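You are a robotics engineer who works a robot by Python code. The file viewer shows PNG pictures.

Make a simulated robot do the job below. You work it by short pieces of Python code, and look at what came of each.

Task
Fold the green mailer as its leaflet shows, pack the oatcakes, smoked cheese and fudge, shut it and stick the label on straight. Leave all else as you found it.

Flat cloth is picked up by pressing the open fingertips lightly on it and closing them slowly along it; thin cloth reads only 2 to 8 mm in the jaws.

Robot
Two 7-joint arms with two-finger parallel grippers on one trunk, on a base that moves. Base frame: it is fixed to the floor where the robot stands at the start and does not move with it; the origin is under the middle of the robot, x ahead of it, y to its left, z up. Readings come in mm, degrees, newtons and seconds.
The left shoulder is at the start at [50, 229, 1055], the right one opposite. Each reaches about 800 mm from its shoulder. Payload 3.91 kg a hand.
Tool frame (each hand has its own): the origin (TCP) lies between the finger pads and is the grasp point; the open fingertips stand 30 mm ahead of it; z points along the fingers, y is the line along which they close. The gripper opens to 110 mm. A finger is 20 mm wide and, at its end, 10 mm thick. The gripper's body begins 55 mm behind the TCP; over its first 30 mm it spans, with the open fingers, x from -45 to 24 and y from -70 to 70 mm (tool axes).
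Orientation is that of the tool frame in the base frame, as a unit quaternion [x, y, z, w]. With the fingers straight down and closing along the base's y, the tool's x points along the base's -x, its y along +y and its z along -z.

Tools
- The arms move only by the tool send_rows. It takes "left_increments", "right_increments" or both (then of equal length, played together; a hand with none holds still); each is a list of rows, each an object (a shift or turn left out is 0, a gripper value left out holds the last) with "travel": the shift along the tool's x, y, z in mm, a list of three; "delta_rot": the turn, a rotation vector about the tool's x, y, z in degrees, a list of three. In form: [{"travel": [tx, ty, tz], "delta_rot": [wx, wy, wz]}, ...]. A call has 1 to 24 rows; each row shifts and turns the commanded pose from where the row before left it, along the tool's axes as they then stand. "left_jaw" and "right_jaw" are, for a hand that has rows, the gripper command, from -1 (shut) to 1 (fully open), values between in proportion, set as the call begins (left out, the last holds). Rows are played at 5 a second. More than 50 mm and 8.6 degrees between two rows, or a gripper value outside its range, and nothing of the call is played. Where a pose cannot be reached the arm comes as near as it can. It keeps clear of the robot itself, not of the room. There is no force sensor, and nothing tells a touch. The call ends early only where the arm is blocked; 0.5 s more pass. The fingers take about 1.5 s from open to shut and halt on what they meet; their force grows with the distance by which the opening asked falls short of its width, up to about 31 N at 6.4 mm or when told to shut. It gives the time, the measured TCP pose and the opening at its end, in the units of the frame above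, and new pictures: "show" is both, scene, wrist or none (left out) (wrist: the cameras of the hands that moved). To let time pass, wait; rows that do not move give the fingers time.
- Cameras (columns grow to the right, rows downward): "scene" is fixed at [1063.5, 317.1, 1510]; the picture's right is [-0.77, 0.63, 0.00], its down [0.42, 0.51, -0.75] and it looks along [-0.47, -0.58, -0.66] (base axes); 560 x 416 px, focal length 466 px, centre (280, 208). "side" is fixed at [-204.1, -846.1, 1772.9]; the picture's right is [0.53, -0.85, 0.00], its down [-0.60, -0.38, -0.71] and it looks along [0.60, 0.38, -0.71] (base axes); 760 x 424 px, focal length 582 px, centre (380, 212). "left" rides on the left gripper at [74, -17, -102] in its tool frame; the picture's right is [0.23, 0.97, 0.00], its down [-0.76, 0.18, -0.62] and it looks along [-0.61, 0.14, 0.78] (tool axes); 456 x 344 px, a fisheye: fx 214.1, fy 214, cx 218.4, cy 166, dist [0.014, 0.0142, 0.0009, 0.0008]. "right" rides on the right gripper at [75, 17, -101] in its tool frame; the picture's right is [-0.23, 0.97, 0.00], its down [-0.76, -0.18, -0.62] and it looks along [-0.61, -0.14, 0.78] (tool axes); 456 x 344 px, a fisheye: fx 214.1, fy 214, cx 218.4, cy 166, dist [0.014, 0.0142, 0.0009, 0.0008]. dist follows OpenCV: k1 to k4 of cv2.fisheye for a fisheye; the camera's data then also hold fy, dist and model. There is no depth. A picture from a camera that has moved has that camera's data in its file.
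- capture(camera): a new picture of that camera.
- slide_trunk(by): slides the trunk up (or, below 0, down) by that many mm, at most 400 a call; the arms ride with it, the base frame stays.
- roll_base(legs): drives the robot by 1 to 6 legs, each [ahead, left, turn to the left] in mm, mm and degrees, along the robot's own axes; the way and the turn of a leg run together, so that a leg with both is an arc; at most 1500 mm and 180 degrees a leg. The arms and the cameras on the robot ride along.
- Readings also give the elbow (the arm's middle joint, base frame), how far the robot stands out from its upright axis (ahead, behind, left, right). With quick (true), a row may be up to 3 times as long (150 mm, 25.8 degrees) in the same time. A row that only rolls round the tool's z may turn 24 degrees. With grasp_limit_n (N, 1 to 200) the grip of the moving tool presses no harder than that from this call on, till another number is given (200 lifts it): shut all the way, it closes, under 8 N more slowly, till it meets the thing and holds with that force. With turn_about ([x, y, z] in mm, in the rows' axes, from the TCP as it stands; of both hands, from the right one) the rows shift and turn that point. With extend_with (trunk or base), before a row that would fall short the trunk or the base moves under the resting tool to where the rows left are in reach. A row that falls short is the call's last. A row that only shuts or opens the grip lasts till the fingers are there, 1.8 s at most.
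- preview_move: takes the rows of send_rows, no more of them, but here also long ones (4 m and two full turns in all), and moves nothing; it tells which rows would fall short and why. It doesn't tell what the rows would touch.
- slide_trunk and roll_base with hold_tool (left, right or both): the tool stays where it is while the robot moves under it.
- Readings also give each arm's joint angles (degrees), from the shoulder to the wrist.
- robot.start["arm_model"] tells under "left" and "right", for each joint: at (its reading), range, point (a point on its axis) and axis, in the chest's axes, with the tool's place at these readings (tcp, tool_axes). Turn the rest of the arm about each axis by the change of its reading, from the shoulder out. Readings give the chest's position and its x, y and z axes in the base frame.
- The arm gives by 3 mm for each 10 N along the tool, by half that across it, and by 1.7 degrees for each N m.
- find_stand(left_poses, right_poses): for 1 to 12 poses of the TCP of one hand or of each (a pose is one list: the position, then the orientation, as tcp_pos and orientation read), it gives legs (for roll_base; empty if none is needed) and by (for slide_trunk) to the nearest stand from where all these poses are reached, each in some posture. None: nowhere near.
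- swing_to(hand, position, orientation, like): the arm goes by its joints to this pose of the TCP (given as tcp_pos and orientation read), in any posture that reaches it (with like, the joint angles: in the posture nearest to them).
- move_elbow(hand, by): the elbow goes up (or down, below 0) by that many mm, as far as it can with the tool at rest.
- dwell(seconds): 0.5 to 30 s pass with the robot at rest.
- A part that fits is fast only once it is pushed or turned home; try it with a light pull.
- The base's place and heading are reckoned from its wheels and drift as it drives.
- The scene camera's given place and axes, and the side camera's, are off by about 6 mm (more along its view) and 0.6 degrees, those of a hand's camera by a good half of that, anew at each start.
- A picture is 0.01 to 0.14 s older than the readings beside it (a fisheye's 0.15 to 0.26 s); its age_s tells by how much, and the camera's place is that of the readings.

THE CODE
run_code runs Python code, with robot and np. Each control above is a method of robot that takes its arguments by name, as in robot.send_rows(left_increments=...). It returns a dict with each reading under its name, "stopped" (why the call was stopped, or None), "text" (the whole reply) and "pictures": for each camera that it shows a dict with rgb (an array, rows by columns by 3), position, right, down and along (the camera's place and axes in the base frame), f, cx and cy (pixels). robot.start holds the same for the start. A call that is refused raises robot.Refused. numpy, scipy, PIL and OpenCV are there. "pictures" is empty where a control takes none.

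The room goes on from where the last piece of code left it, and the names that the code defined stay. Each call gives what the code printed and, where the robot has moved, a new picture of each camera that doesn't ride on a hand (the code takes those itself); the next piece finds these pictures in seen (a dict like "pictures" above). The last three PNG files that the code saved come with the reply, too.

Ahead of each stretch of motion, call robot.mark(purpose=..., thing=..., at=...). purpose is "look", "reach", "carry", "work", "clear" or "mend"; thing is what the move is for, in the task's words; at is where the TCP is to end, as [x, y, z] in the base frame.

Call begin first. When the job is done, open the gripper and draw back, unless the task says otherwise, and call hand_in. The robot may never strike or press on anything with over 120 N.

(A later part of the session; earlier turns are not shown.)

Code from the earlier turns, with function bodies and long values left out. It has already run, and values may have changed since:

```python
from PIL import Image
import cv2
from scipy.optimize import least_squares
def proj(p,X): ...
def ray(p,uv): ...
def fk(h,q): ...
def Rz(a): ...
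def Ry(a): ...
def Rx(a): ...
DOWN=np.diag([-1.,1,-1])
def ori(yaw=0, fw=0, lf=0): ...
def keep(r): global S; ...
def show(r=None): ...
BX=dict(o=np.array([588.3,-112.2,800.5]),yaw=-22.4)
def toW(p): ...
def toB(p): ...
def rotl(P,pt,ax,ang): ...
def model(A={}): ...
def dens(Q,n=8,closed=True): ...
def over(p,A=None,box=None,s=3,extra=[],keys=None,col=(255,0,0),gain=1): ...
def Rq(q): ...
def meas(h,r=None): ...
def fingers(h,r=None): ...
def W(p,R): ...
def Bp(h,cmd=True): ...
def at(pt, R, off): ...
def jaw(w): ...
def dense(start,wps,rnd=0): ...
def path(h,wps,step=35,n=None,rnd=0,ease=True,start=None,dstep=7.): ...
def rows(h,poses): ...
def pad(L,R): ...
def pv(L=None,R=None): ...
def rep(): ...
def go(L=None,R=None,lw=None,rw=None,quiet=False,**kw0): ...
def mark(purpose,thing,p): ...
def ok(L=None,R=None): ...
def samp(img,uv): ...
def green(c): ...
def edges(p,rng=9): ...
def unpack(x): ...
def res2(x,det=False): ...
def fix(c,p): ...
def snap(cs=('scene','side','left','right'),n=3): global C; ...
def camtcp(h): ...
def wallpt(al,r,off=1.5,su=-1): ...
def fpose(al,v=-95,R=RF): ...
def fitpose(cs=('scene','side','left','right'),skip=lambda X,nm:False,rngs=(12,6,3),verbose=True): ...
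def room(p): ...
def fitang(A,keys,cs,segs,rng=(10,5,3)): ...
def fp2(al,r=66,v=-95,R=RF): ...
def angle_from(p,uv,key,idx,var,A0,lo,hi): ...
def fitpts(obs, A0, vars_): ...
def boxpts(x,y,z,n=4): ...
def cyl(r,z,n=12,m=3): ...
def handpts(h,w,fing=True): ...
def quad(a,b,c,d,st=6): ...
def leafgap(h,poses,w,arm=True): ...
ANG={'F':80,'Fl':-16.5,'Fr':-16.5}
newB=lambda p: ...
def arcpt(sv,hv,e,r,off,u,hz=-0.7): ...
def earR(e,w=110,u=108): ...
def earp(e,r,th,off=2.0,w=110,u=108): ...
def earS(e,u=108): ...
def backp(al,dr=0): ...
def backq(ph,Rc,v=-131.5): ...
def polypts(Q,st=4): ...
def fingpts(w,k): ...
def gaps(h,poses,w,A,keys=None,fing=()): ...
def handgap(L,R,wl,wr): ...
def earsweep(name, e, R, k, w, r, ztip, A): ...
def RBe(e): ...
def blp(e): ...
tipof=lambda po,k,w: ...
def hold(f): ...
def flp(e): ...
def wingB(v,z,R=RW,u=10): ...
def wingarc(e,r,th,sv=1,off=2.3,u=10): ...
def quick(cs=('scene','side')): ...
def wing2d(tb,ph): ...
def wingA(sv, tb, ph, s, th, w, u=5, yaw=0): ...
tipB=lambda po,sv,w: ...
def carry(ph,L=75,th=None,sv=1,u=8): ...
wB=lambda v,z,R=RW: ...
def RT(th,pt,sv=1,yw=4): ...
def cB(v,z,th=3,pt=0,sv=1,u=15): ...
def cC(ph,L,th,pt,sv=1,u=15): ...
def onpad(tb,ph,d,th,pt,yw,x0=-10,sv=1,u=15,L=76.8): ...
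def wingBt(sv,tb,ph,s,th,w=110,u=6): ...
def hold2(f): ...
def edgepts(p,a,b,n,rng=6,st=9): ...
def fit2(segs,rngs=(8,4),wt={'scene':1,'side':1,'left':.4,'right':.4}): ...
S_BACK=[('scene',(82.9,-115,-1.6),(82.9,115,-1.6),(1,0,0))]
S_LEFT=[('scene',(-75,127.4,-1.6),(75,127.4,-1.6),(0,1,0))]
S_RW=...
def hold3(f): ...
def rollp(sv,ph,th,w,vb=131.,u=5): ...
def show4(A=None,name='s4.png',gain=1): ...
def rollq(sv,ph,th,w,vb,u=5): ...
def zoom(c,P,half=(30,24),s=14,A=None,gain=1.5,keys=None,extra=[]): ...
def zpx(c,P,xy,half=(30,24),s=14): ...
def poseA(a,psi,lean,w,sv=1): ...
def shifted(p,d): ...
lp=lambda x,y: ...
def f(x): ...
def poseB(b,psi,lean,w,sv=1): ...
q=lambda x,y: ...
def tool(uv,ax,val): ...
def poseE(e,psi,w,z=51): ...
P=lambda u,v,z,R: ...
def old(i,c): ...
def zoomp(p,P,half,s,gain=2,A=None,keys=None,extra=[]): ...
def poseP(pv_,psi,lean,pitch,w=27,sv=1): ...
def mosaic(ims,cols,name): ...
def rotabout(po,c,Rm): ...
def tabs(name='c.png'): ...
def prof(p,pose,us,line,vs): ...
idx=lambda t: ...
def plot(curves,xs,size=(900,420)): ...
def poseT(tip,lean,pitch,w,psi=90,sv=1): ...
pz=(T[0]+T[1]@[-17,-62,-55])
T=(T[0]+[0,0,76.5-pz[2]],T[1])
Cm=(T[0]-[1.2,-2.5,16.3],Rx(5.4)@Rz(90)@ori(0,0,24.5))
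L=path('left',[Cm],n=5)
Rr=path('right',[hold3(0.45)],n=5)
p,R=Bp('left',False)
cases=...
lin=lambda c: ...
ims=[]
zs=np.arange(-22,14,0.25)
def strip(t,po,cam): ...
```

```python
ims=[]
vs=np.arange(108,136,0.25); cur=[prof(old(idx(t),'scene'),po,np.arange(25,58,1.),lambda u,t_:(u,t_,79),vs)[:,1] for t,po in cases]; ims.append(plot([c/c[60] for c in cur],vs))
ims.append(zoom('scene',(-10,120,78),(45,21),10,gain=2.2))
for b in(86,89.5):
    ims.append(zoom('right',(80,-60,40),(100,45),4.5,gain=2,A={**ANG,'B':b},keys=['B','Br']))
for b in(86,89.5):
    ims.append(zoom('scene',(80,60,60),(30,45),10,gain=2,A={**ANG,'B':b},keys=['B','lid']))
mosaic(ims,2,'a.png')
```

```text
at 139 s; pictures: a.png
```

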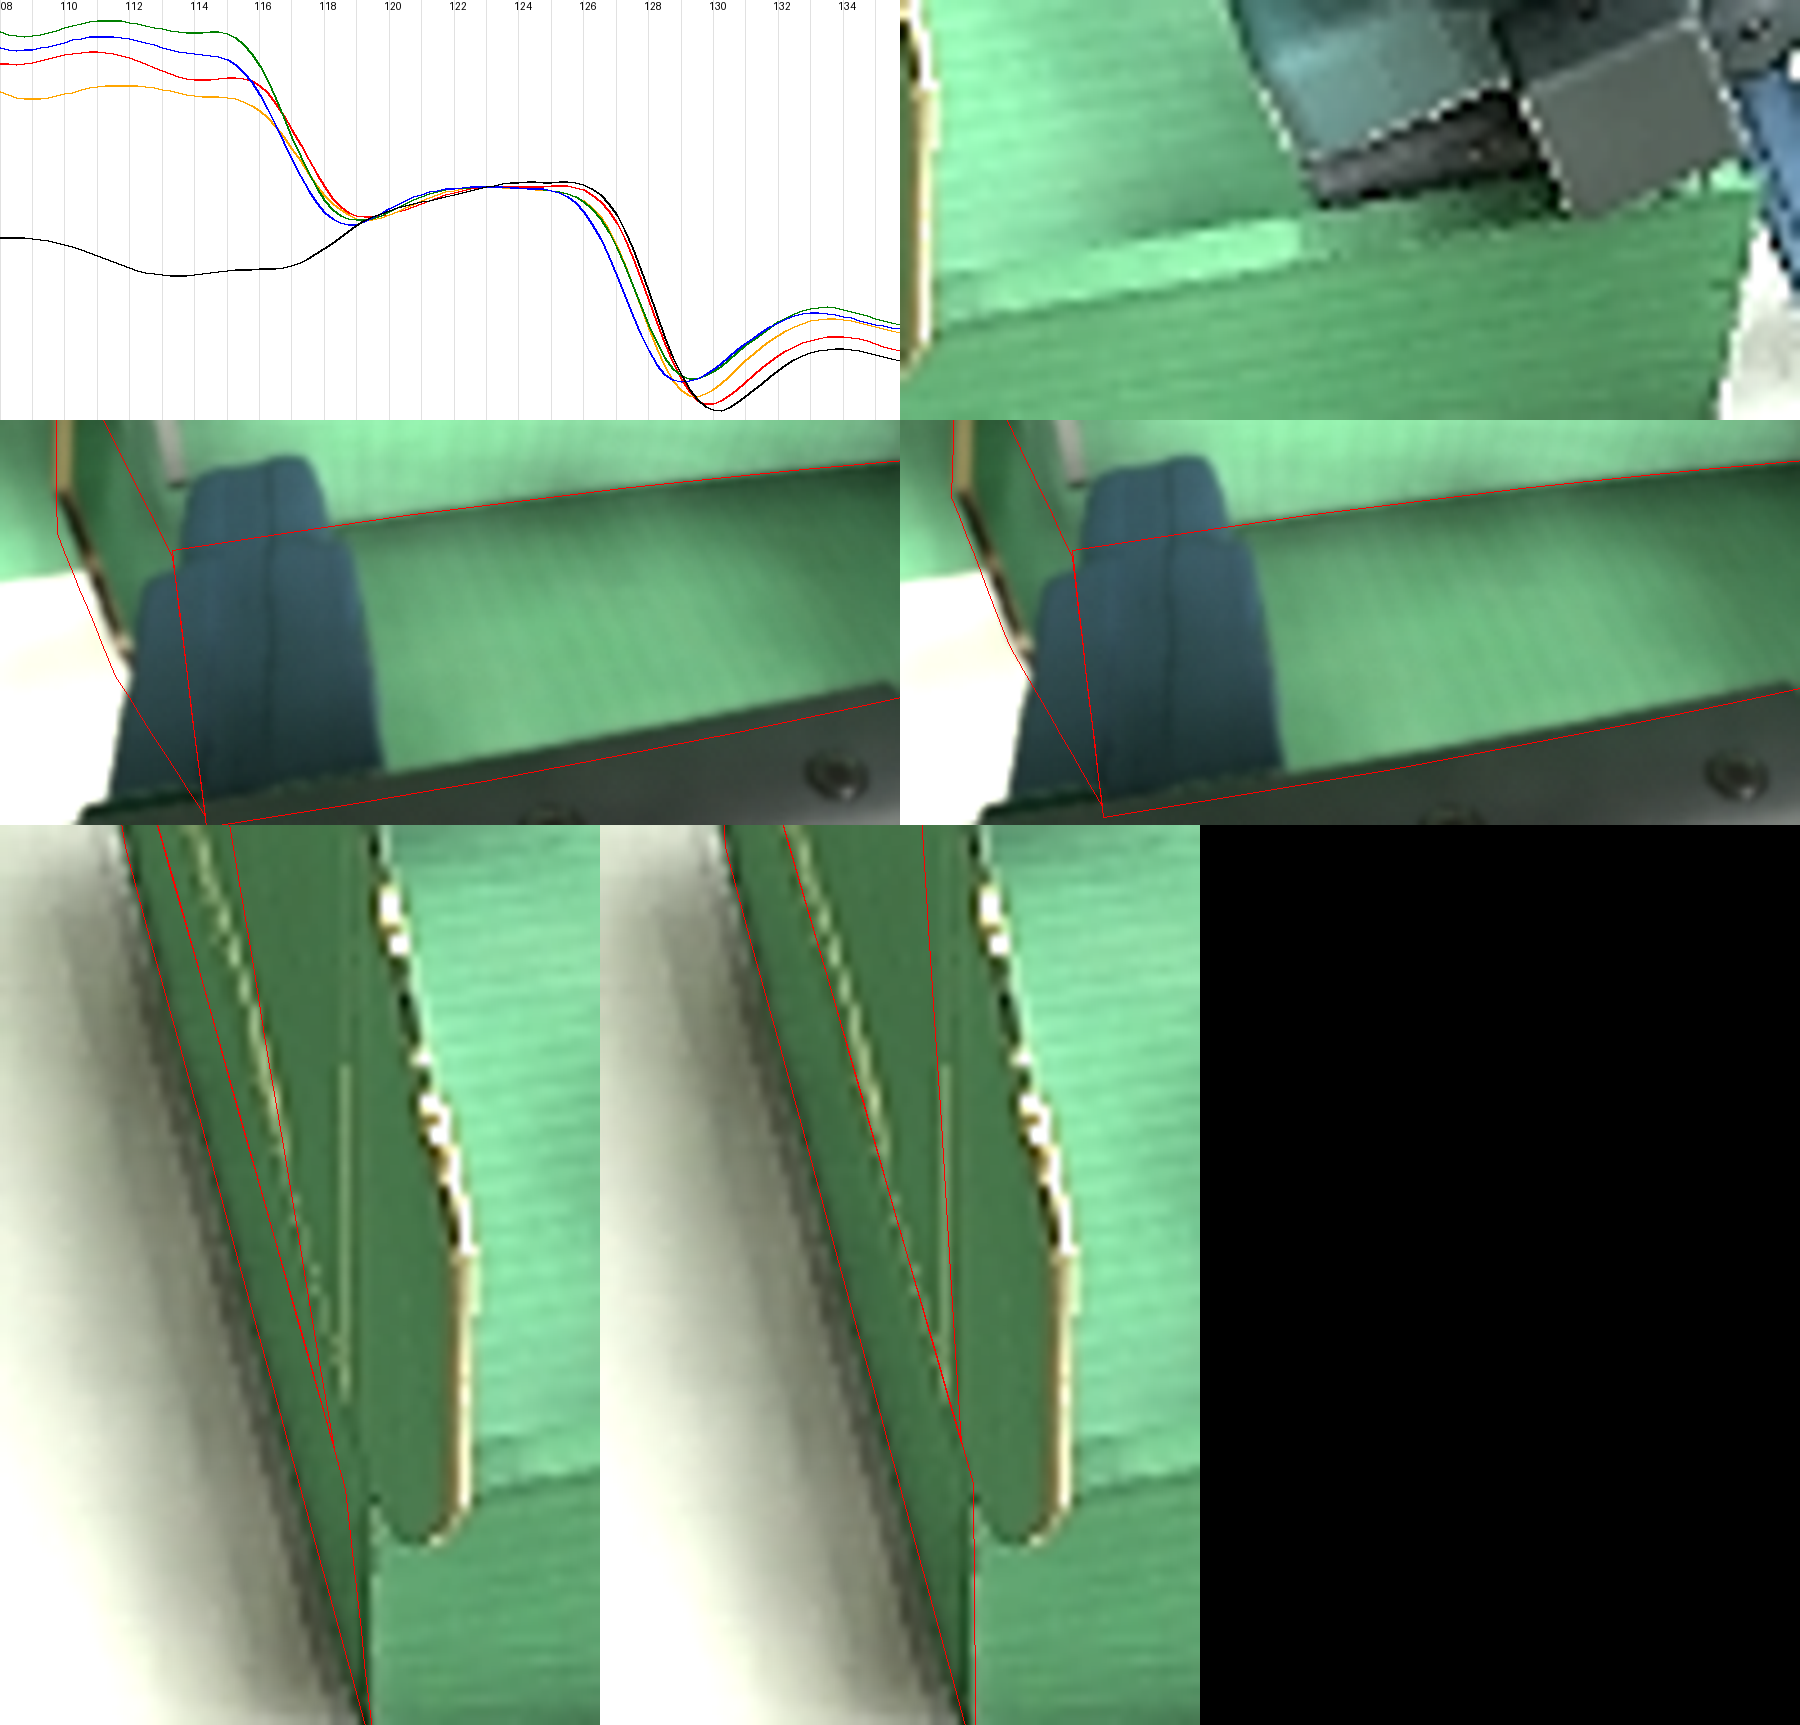

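```python
T1=poseT((-76,112,6),21,5,38,psi=87.5); T2=poseT((-73,108.5,22),14,3,38,psi=85)
L=[(Bp('left')[0]*0.3+T1[0]*0.7,Bp('left')[1]),T1]+path('left',[T2],start=T1,n=2)
print([p for p,R in L],handgap(L,[Bp('right')],38,0))
mark('clear','mailer left inner wall (check that the tabs hold)',T2[0])
go(L,lw=38)
snap(n=10); fit2(S_BACK+S_LEFT+S_RW,(5,3)); ANG.update({'B':89,'F':88}); tabs(); show4(None,'a.png',1.3)
```

```text
[array([-84.7, 101.3,  35.5]), array([-83.4,  99.3,  39.8]), array([-84.2,  98.5,  47.5]), array([-85. ,  97.8,  55.2])] 37
left at [-85.2  98.   55.4] err [-0.2  0.3  0.2] rot [-0.4 -0.3  0.3] w 38.6 q [  68.   25.  -84.   96. -100.   97.  -29.]
right at [   5.2 -106.4   96.6] err [-0.3  1.1  0.7] rot [-0.2  0.  -0.1] w 0.4 q [  80.   41.  -93.  109. -113.   72. -111.]
t 139.9 stopped None chest [182.9, 54.9, 1168.6]
pose [ 613.3 -132.2  -26.3] moved [-1.8  2.8  0. ] -0.01 [0, 16, 6, 5, 4, 6, 7, 5, 4, 7] 0.43
at 140 s; pictures: scene, side, c.png, a.png
```

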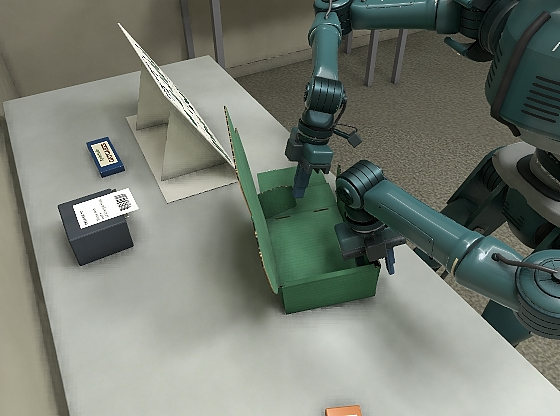

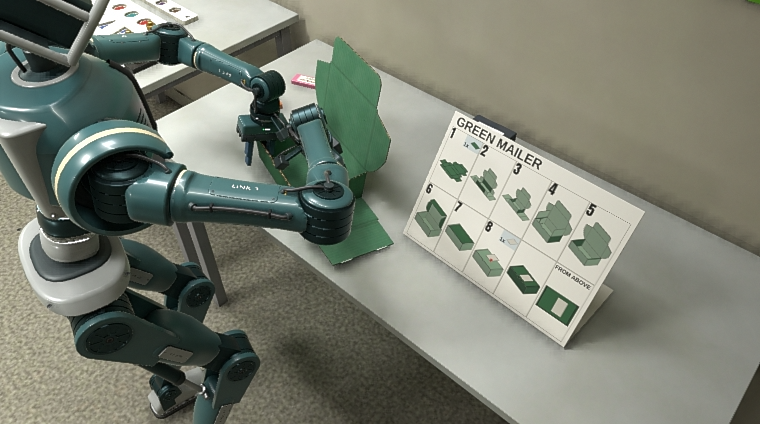

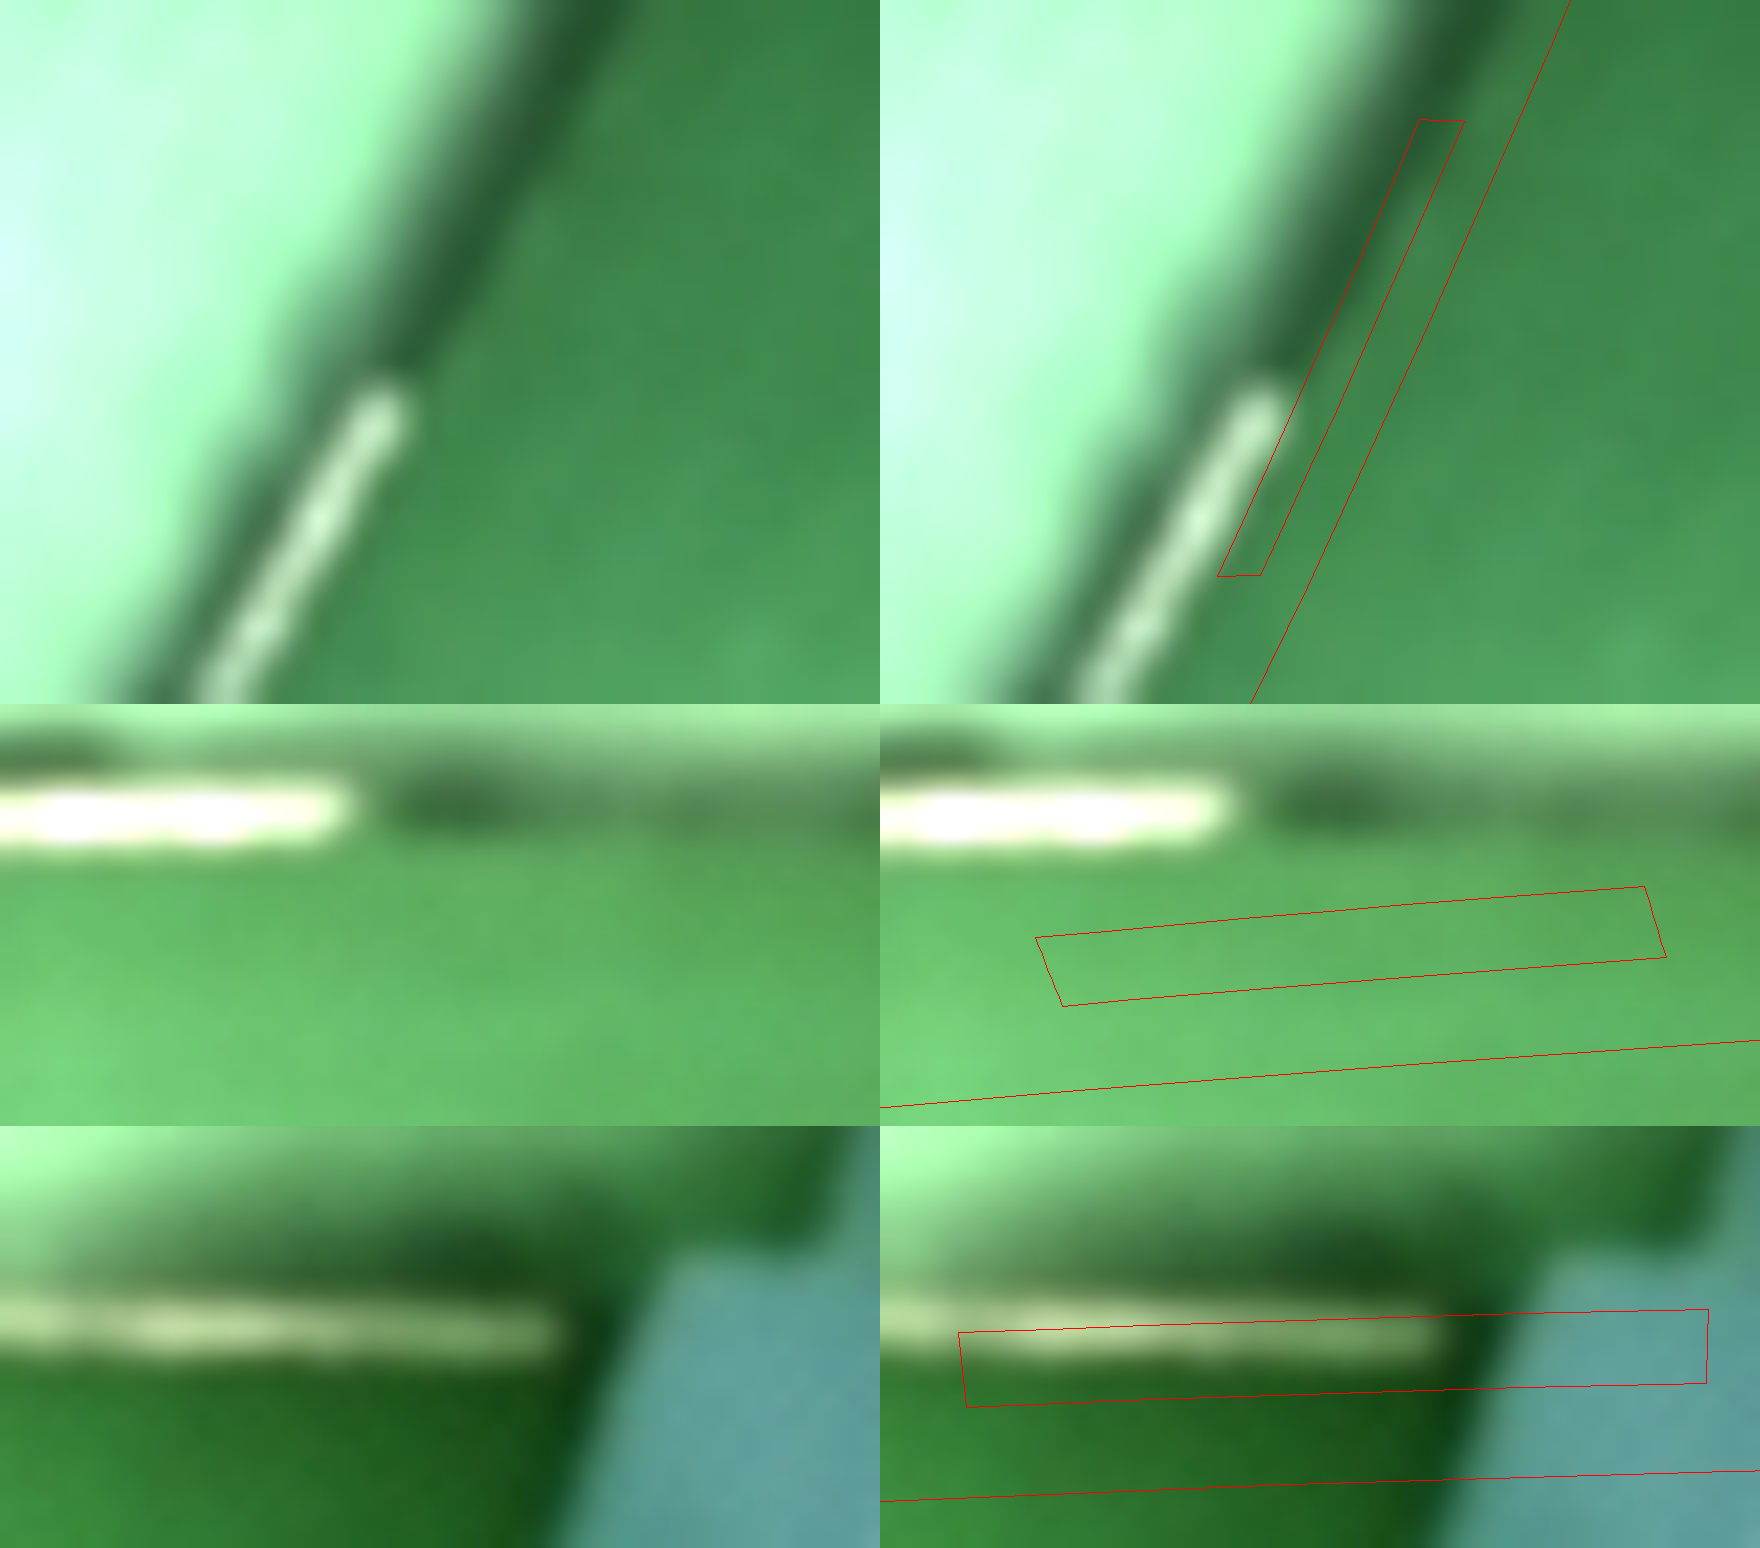

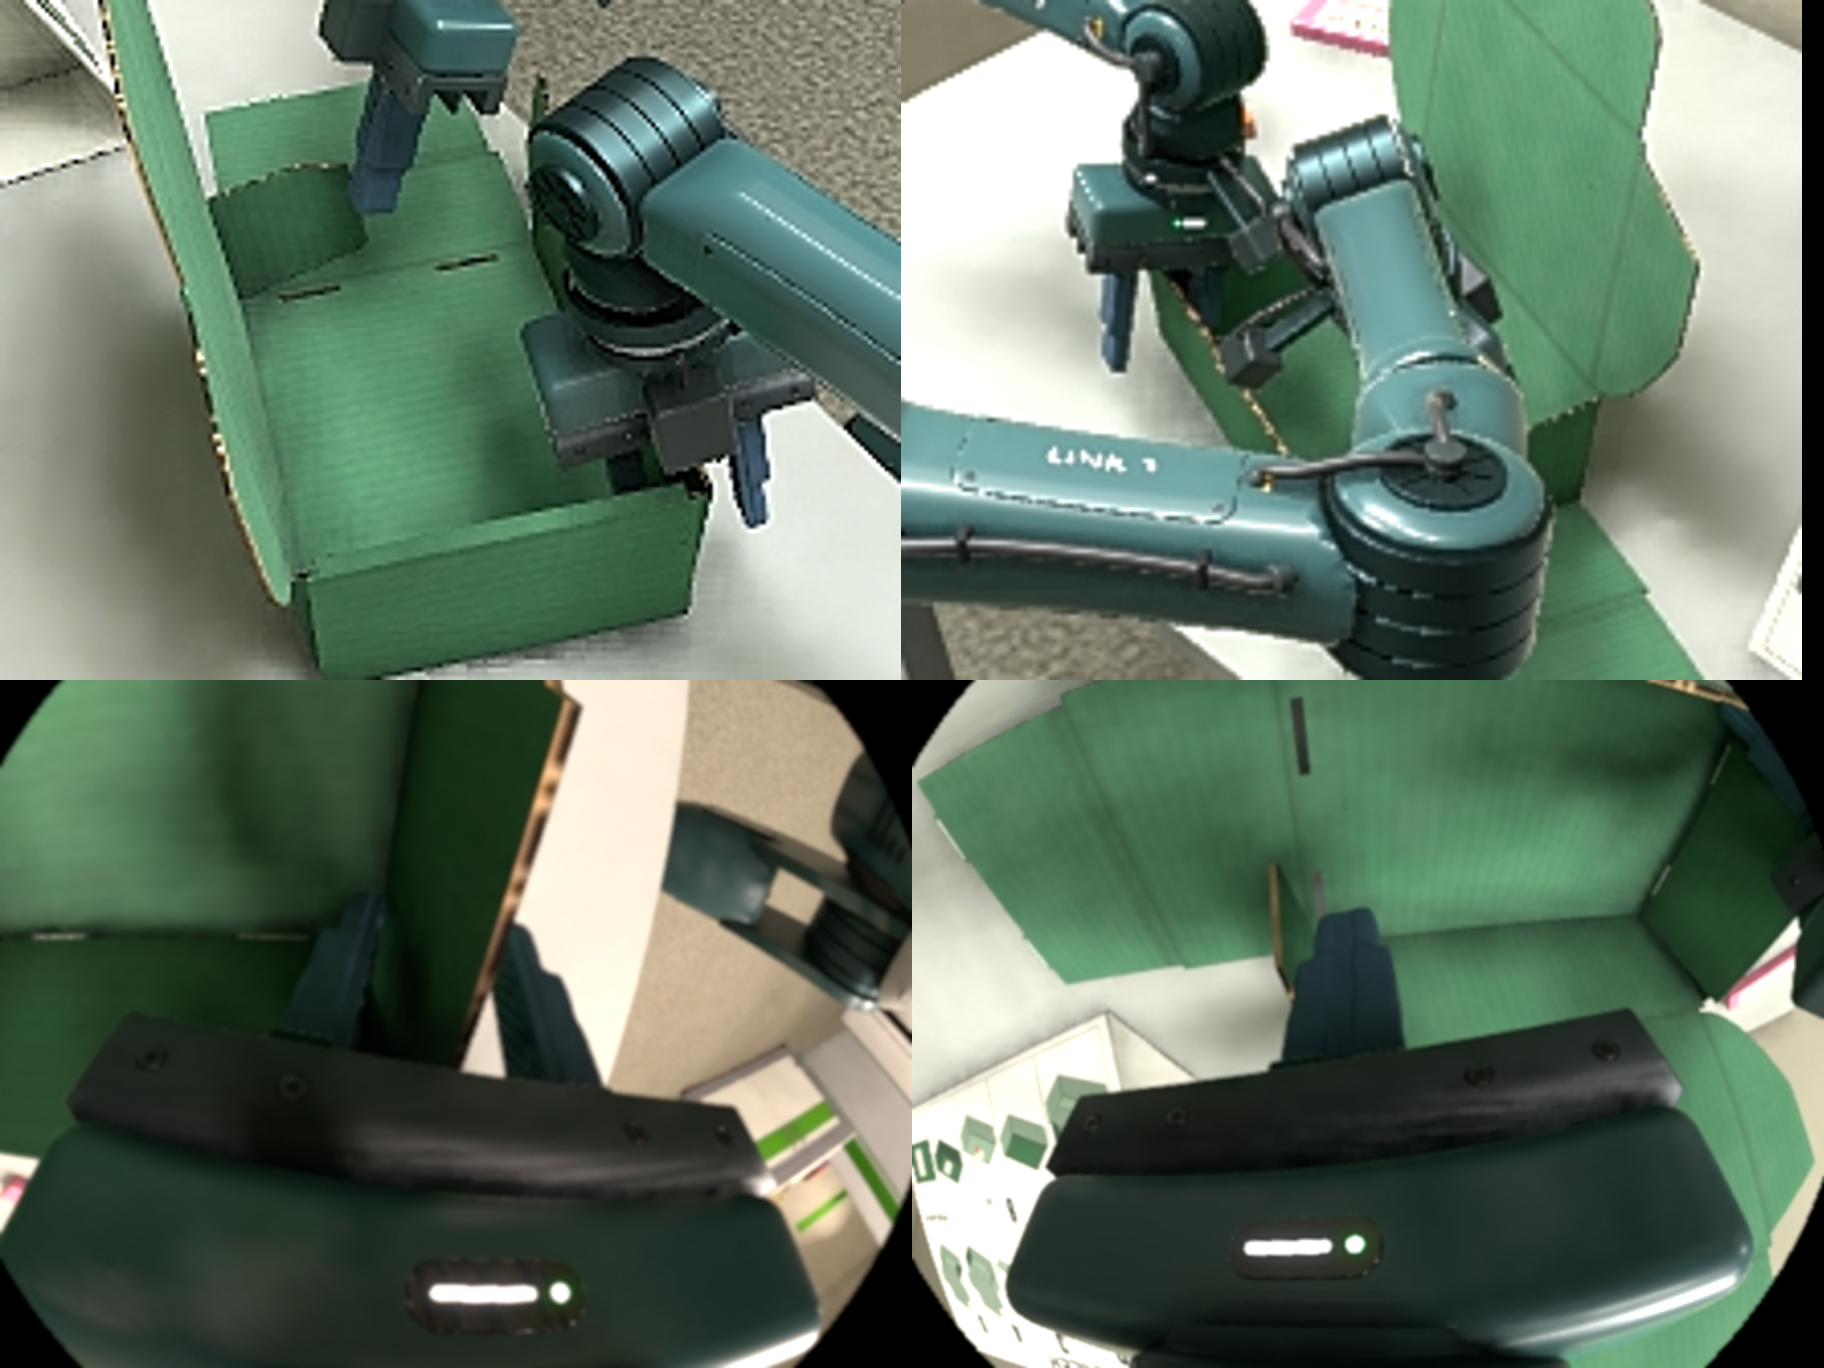

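```python
BX['o']=np.array([613.7,-135.5,802.3]); BX['yaw']=-26.3
ims=[over(C['scene'],None,(245,155,405,320),5.6,gain=1.5),over(C['right'],None,(0,0,456,200),2.0,gain=1.4),over(C['left'],None,(0,0,310,210),2.9,gain=2.6),over(C['side'],None,(235,115,405,275),5.4,gain=1.3)]
mosaic(ims,2,'a.png'); print([i.size for i in ims])
```

```text
[(896, 923), (912, 400), (899, 609), (918, 864)]
at 140 s; pictures: a.png
```

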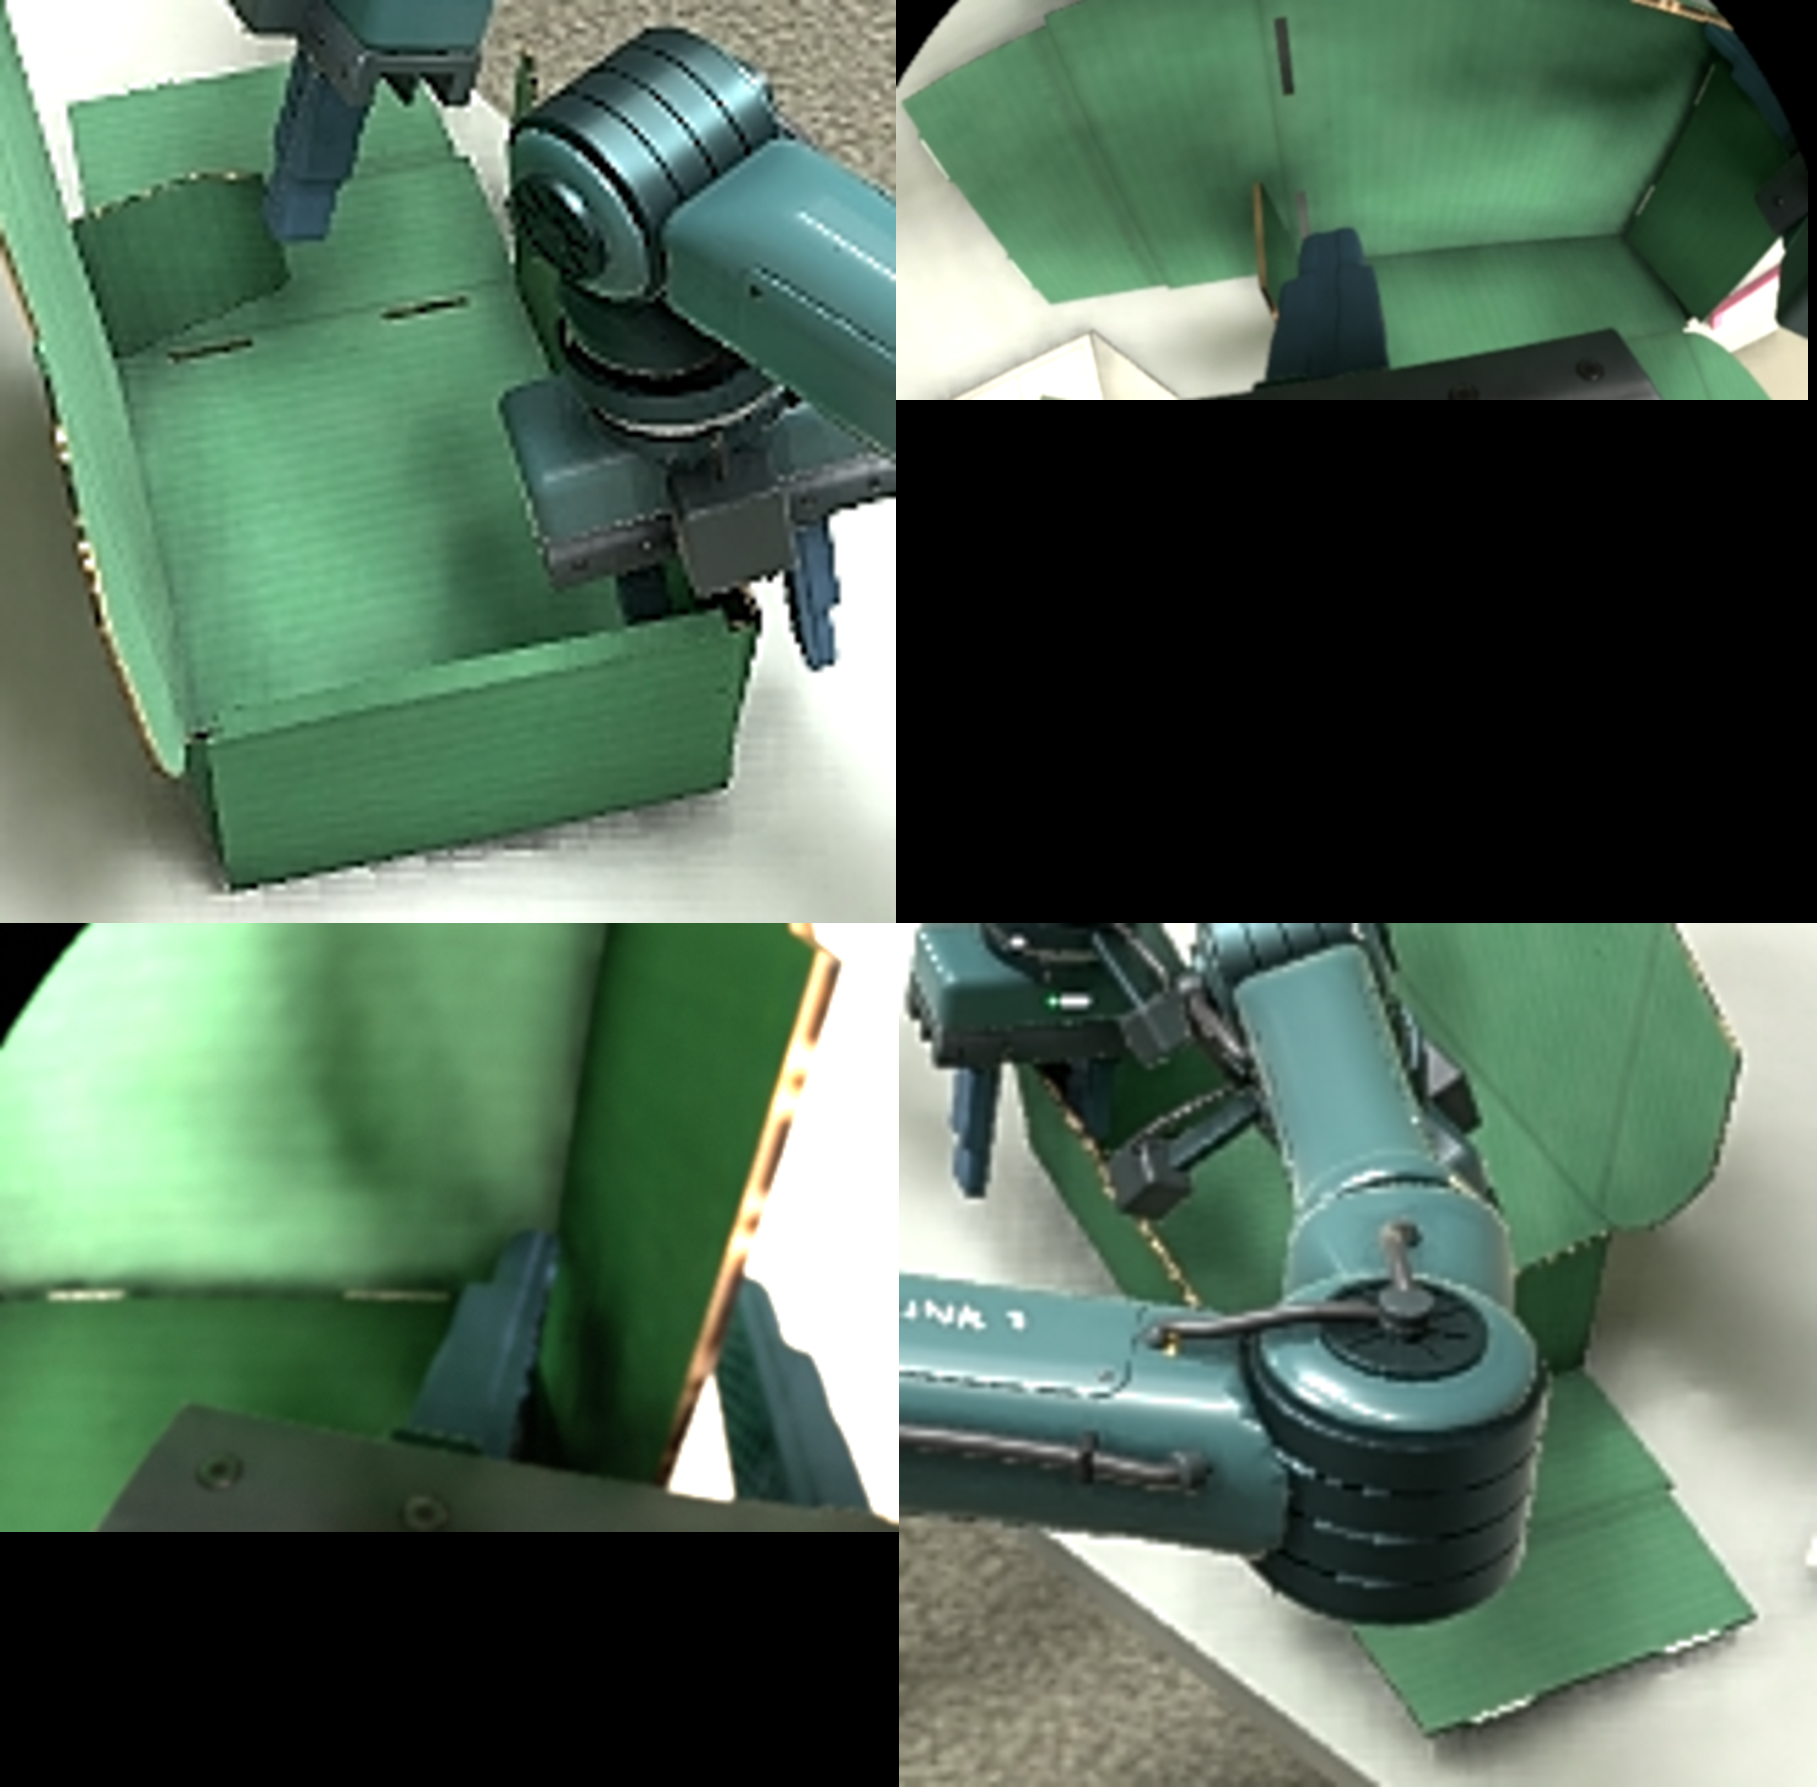

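```python
sp=lambda x,y:np.array([245+x/5.6,155+y/5.6]); rp=lambda x,y:np.array([(x-896)/2,y/2]); lp=lambda x,y:np.array([x/2.9,(y-923)/2.9]); dp=lambda x,y:np.array([235+(x-899)/5.4,115+(y-923)/5.4])
pts=[('scene',sp(230,888),(82,127.4,-2.8)),('scene',sp(728,786),(-82,127.4,-2.8)),('scene',sp(210,742),(82,127.4,78)),('scene',sp(210,351),(43,-119,0)),('scene',sp(425,308),(-43,-119,0)),
('scene',sp(70,103),(75.5,-288,0)),('right',rp(1284,56),(-43,-119,0)),('right',rp(903,100),(-75.5,-288,0)),('right',rp(1052,303),(75.5,-288,0)),('side',dp(1428,1733),(-75.5,-288,0)),('side',dp(1755,1615),(75.5,-288,0)),('side',dp(1585,1370),(82,-126,0)),('side',dp(1030,1150),(-82.5,126,-2))]
def body(x): return Rz(x[3])@Ry(x[4])@Rx(x[5]),np.array(x[:3])
def f(x):
    Rm,o=body(x); return np.concatenate([(proj(C[c],Rm@np.array(P_,float)+o)-uv)*(0.5 if c=='right' else 1) for c,uv,P_ in pts])
s=least_squares(f,[613,-135,810,-26,5,0],loss='soft_l1'); print(s.x,s.fun); Rm,o=body(s.x)
inb=lambda X:(np.asarray(X)-o)@Rm
print('left fingers',[inb(f_) for f_ in fingers('left')]); print('right',[inb(f_) for f_ in fingers('right')])
for cam,uv in(('left',lp(87,1296)),('left',lp(397,1297)),('right',rp(1645,200)),('right',rp(1705,83))):
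    d=ray(C[cam],uv)@Rm; c0=inb(C[cam]['position']); print(cam,'tab',c0+d*(1.5-c0[2])/d[2])
```

```text
[ 621.2 -130.3  810.6  -28.     4.3    0.6] [ 0.2  1.4  0.3  1.5  0.  -1.   0.   0.   0.2  0.5 -0.6  0.7 -0.1  0.6 -1.2  0.3 -1.1  0.5 -0.4  0.7  0.3  0.2  0.2  0.  -0.4 -1.1]
left fingers [array([[-74.4,  96.4,  46.2],
       [-81. ,  98.3,   6.8],
       [-82. ,  78.3,   6. ],
       [-75.4,  76.4,  45.4]]), array([[-112.4,   98. ,   52.7],
       [-119.1,   99.9,   13.3],
       [-120. ,   79.9,   12.5],
       [-113.4,   78. ,   51.9]])]
right [array([[   3.9, -113.3,  102.2],
       [  16.3, -108.7,   64.5],
       [  -2.4, -111.6,   58. ],
       [ -14.8, -116.2,   95.7]]), array([[   3.8, -112.9,  102.3],
       [  16.2, -108.3,   64.5],
       [  -2.4, -111.2,   58. ],
       [ -14.9, -115.8,   95.7]])]
left tab [ 44.2 102.1   1.5]
left tab [-44.8 101.9   1.5]
right tab [42.3 98.7  1.5]
right tab [-44.   98.6   1.5]
at 140 s; pictures: none, as the robot has not moved
```

```python
BX['o']=np.array([620.8,-130.1,802.3]); BX['yaw']=-28.; ANG.update({'B':85,'F':87,'Il':166})
p,R=Bp('left'); print('now',p,p+R@[-10,-19.3,30],R[:,2])
def poseQ(tip,psi,th,w,sv=1,pit=0): return at((tip[0],sv*tip[1],tip[2]),Rx(sv*pit)@Ry(th)@Rz(sv*psi)@DOWN,(-10,-sv*w/2,30))
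wp=[poseQ((-72,100,15),75,14,46,pit=2),poseQ((-62,102,14),48,16,46),poseQ((-53,103,15),0,22,46)]
L=path('left',wp,step=10,dstep=8,rnd=4); print(len(L),ok(L),handgap(L,[Bp('right')],46,0))
print('B',gaps('left',L,46,ANG,keys=['F','Fl','Sl','lid','Dl'],fing=(1,)),'A',gaps('left',L,46,ANG,keys=['F','base'],fing=(-1,)))
for po in L[::2]+L[-1:]: print(po[0],'A+',po[0]+po[1]@[-10,-23,30],'A-',po[0]+po[1]@[10,-23,30],'conn',min((po[0]+po[1]@[x,y,-55])[2] for x,y in((-45,20),(-45,-20),(-24,-62))).round(1))
```

```text
now [-91.6  87.1  55.2] [-79.6  98.1  21.9] [-0.2  0.1 -1. ]
13 rows: every row is in reach
13 True 42
B {'F': (3, 6), 'Fl': (3, 6), 'Sl': (2, 6)} A {'F': (5, 1), 'base': (12, 6)}
[-90.8  89.5  53.6] A+ [-74.7  98.6  19.2] A- [-77.   78.8  18.6] conn 92.3
[-86.1  98.4  49.8] A+ [-69.2 100.4  14.6] A- [-76.2  81.7  15.9] conn 86.6
[-79.6 106.3  49.5] A+ [-63.9 101.4  14. ] A- [-75.1  85.1  17. ] conn 85.3
[-72.4 112.6  48.9] A+ [-59.6 101.3  13.7] A- [-74.2  88.4  18.3] conn 84.7
[-64.6 117.5  48.1] A+ [-56.3 100.7  13.7] A- [-73.4  92.1  19.6] conn 84.2
[-56.9 122.3  47.2] A+ [-54.1 101.4  14.3] A- [-72.5  97.6  21.2] conn 81.8
[-51.  126.   46.6] A+ [-53. 103.  15.] A- [-71.5 103.   22.5] conn 80.7
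[-51.  126.   46.6] A+ [-53. 103.  15.] A- [-71.5 103.   22.5] conn 80.7
at 140 s; pictures: scene, side
```

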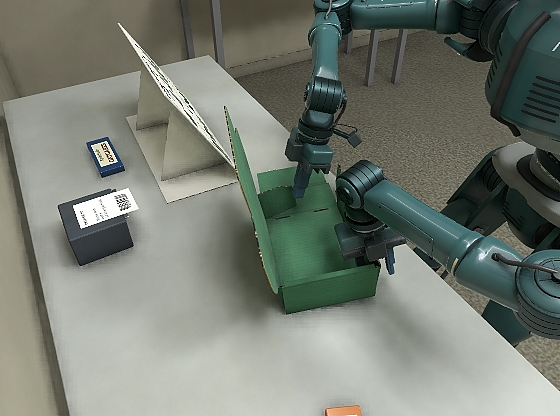

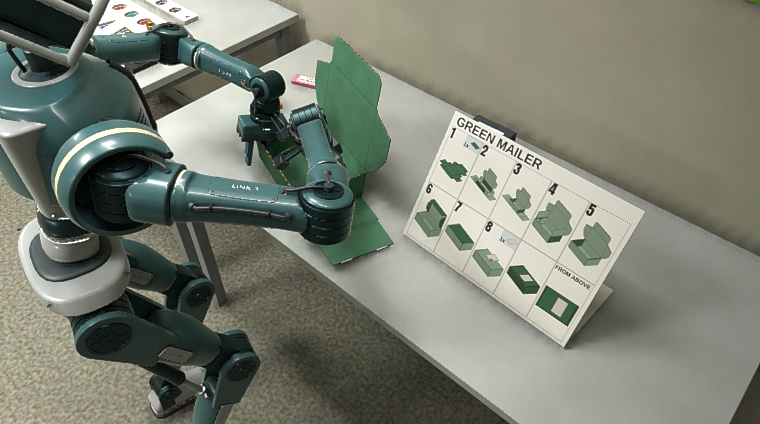

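```python
wp=[poseQ((-73,99,10),75,13,56,pit=2),poseQ((-63,101,11),48,14,56),poseQ((-53,101,14.5),0,19,56)]
L=path('left',wp,step=10,dstep=8,rnd=4); print(len(L),ok(L),handgap(L,[Bp('right')],56,0))
print('B',gaps('left',L,56,ANG,keys=['F','Fl','Sl','lid','Dl'],fing=(1,)))
mark('mend','mailer left inner wall',L[-1][0])
go(L,lw=56)
snap(n=6); fit2(S_BACK+S_LEFT+S_RW,(8,5,3)); rep(); show4(None,'a.png',1.2); show4(ANG,'b.png',1.2)
```

```text
13 rows: every row is in reach
13 True 43
B {'F': (12, 6), 'Fl': (13, 6), 'Sl': (6, 12)}
left at [-51.9 129.   46.3] err [0.7 0.  0.2] rot [-0.5 -0.   0. ] w 55.8 q [  70.   27.  -86.   83.  -93.   95. -130.]
right at [   4.6 -114.2   96.1] err [-0.4  1.1  0.2] rot [-0.2  0.  -0.1] w 0.4 q [  80.   41.  -94.  109. -113.   72. -111.]
t 143.2 stopped None chest [182.9, 54.9, 1168.6]
pose [ 617.2 -130.3  -26.1] moved [-3.1 -1.9  0. ] 1.94 [1, 4, 0, 0, 0, 1, 0, 0, 0, 0] 1.07
left at [-44.4 132.5  46.3] err [ 0.7 -0.   0.2] rot [-0.5 -0.   0. ] w 55.8 q [  70.   27.  -86.   83.  -93.   95. -130.]
right at [   3.9 -112.5   96.1] err [-0.4  1.1  0.2] rot [-0.2  0.  -0.1] w 0.4 q [  80.   41.  -94.  109. -113.   72. -111.]
t 143.2 stopped None chest [182.9, 54.9, 1168.6]
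at 143 s; pictures: scene, side, a.png, b.png
```

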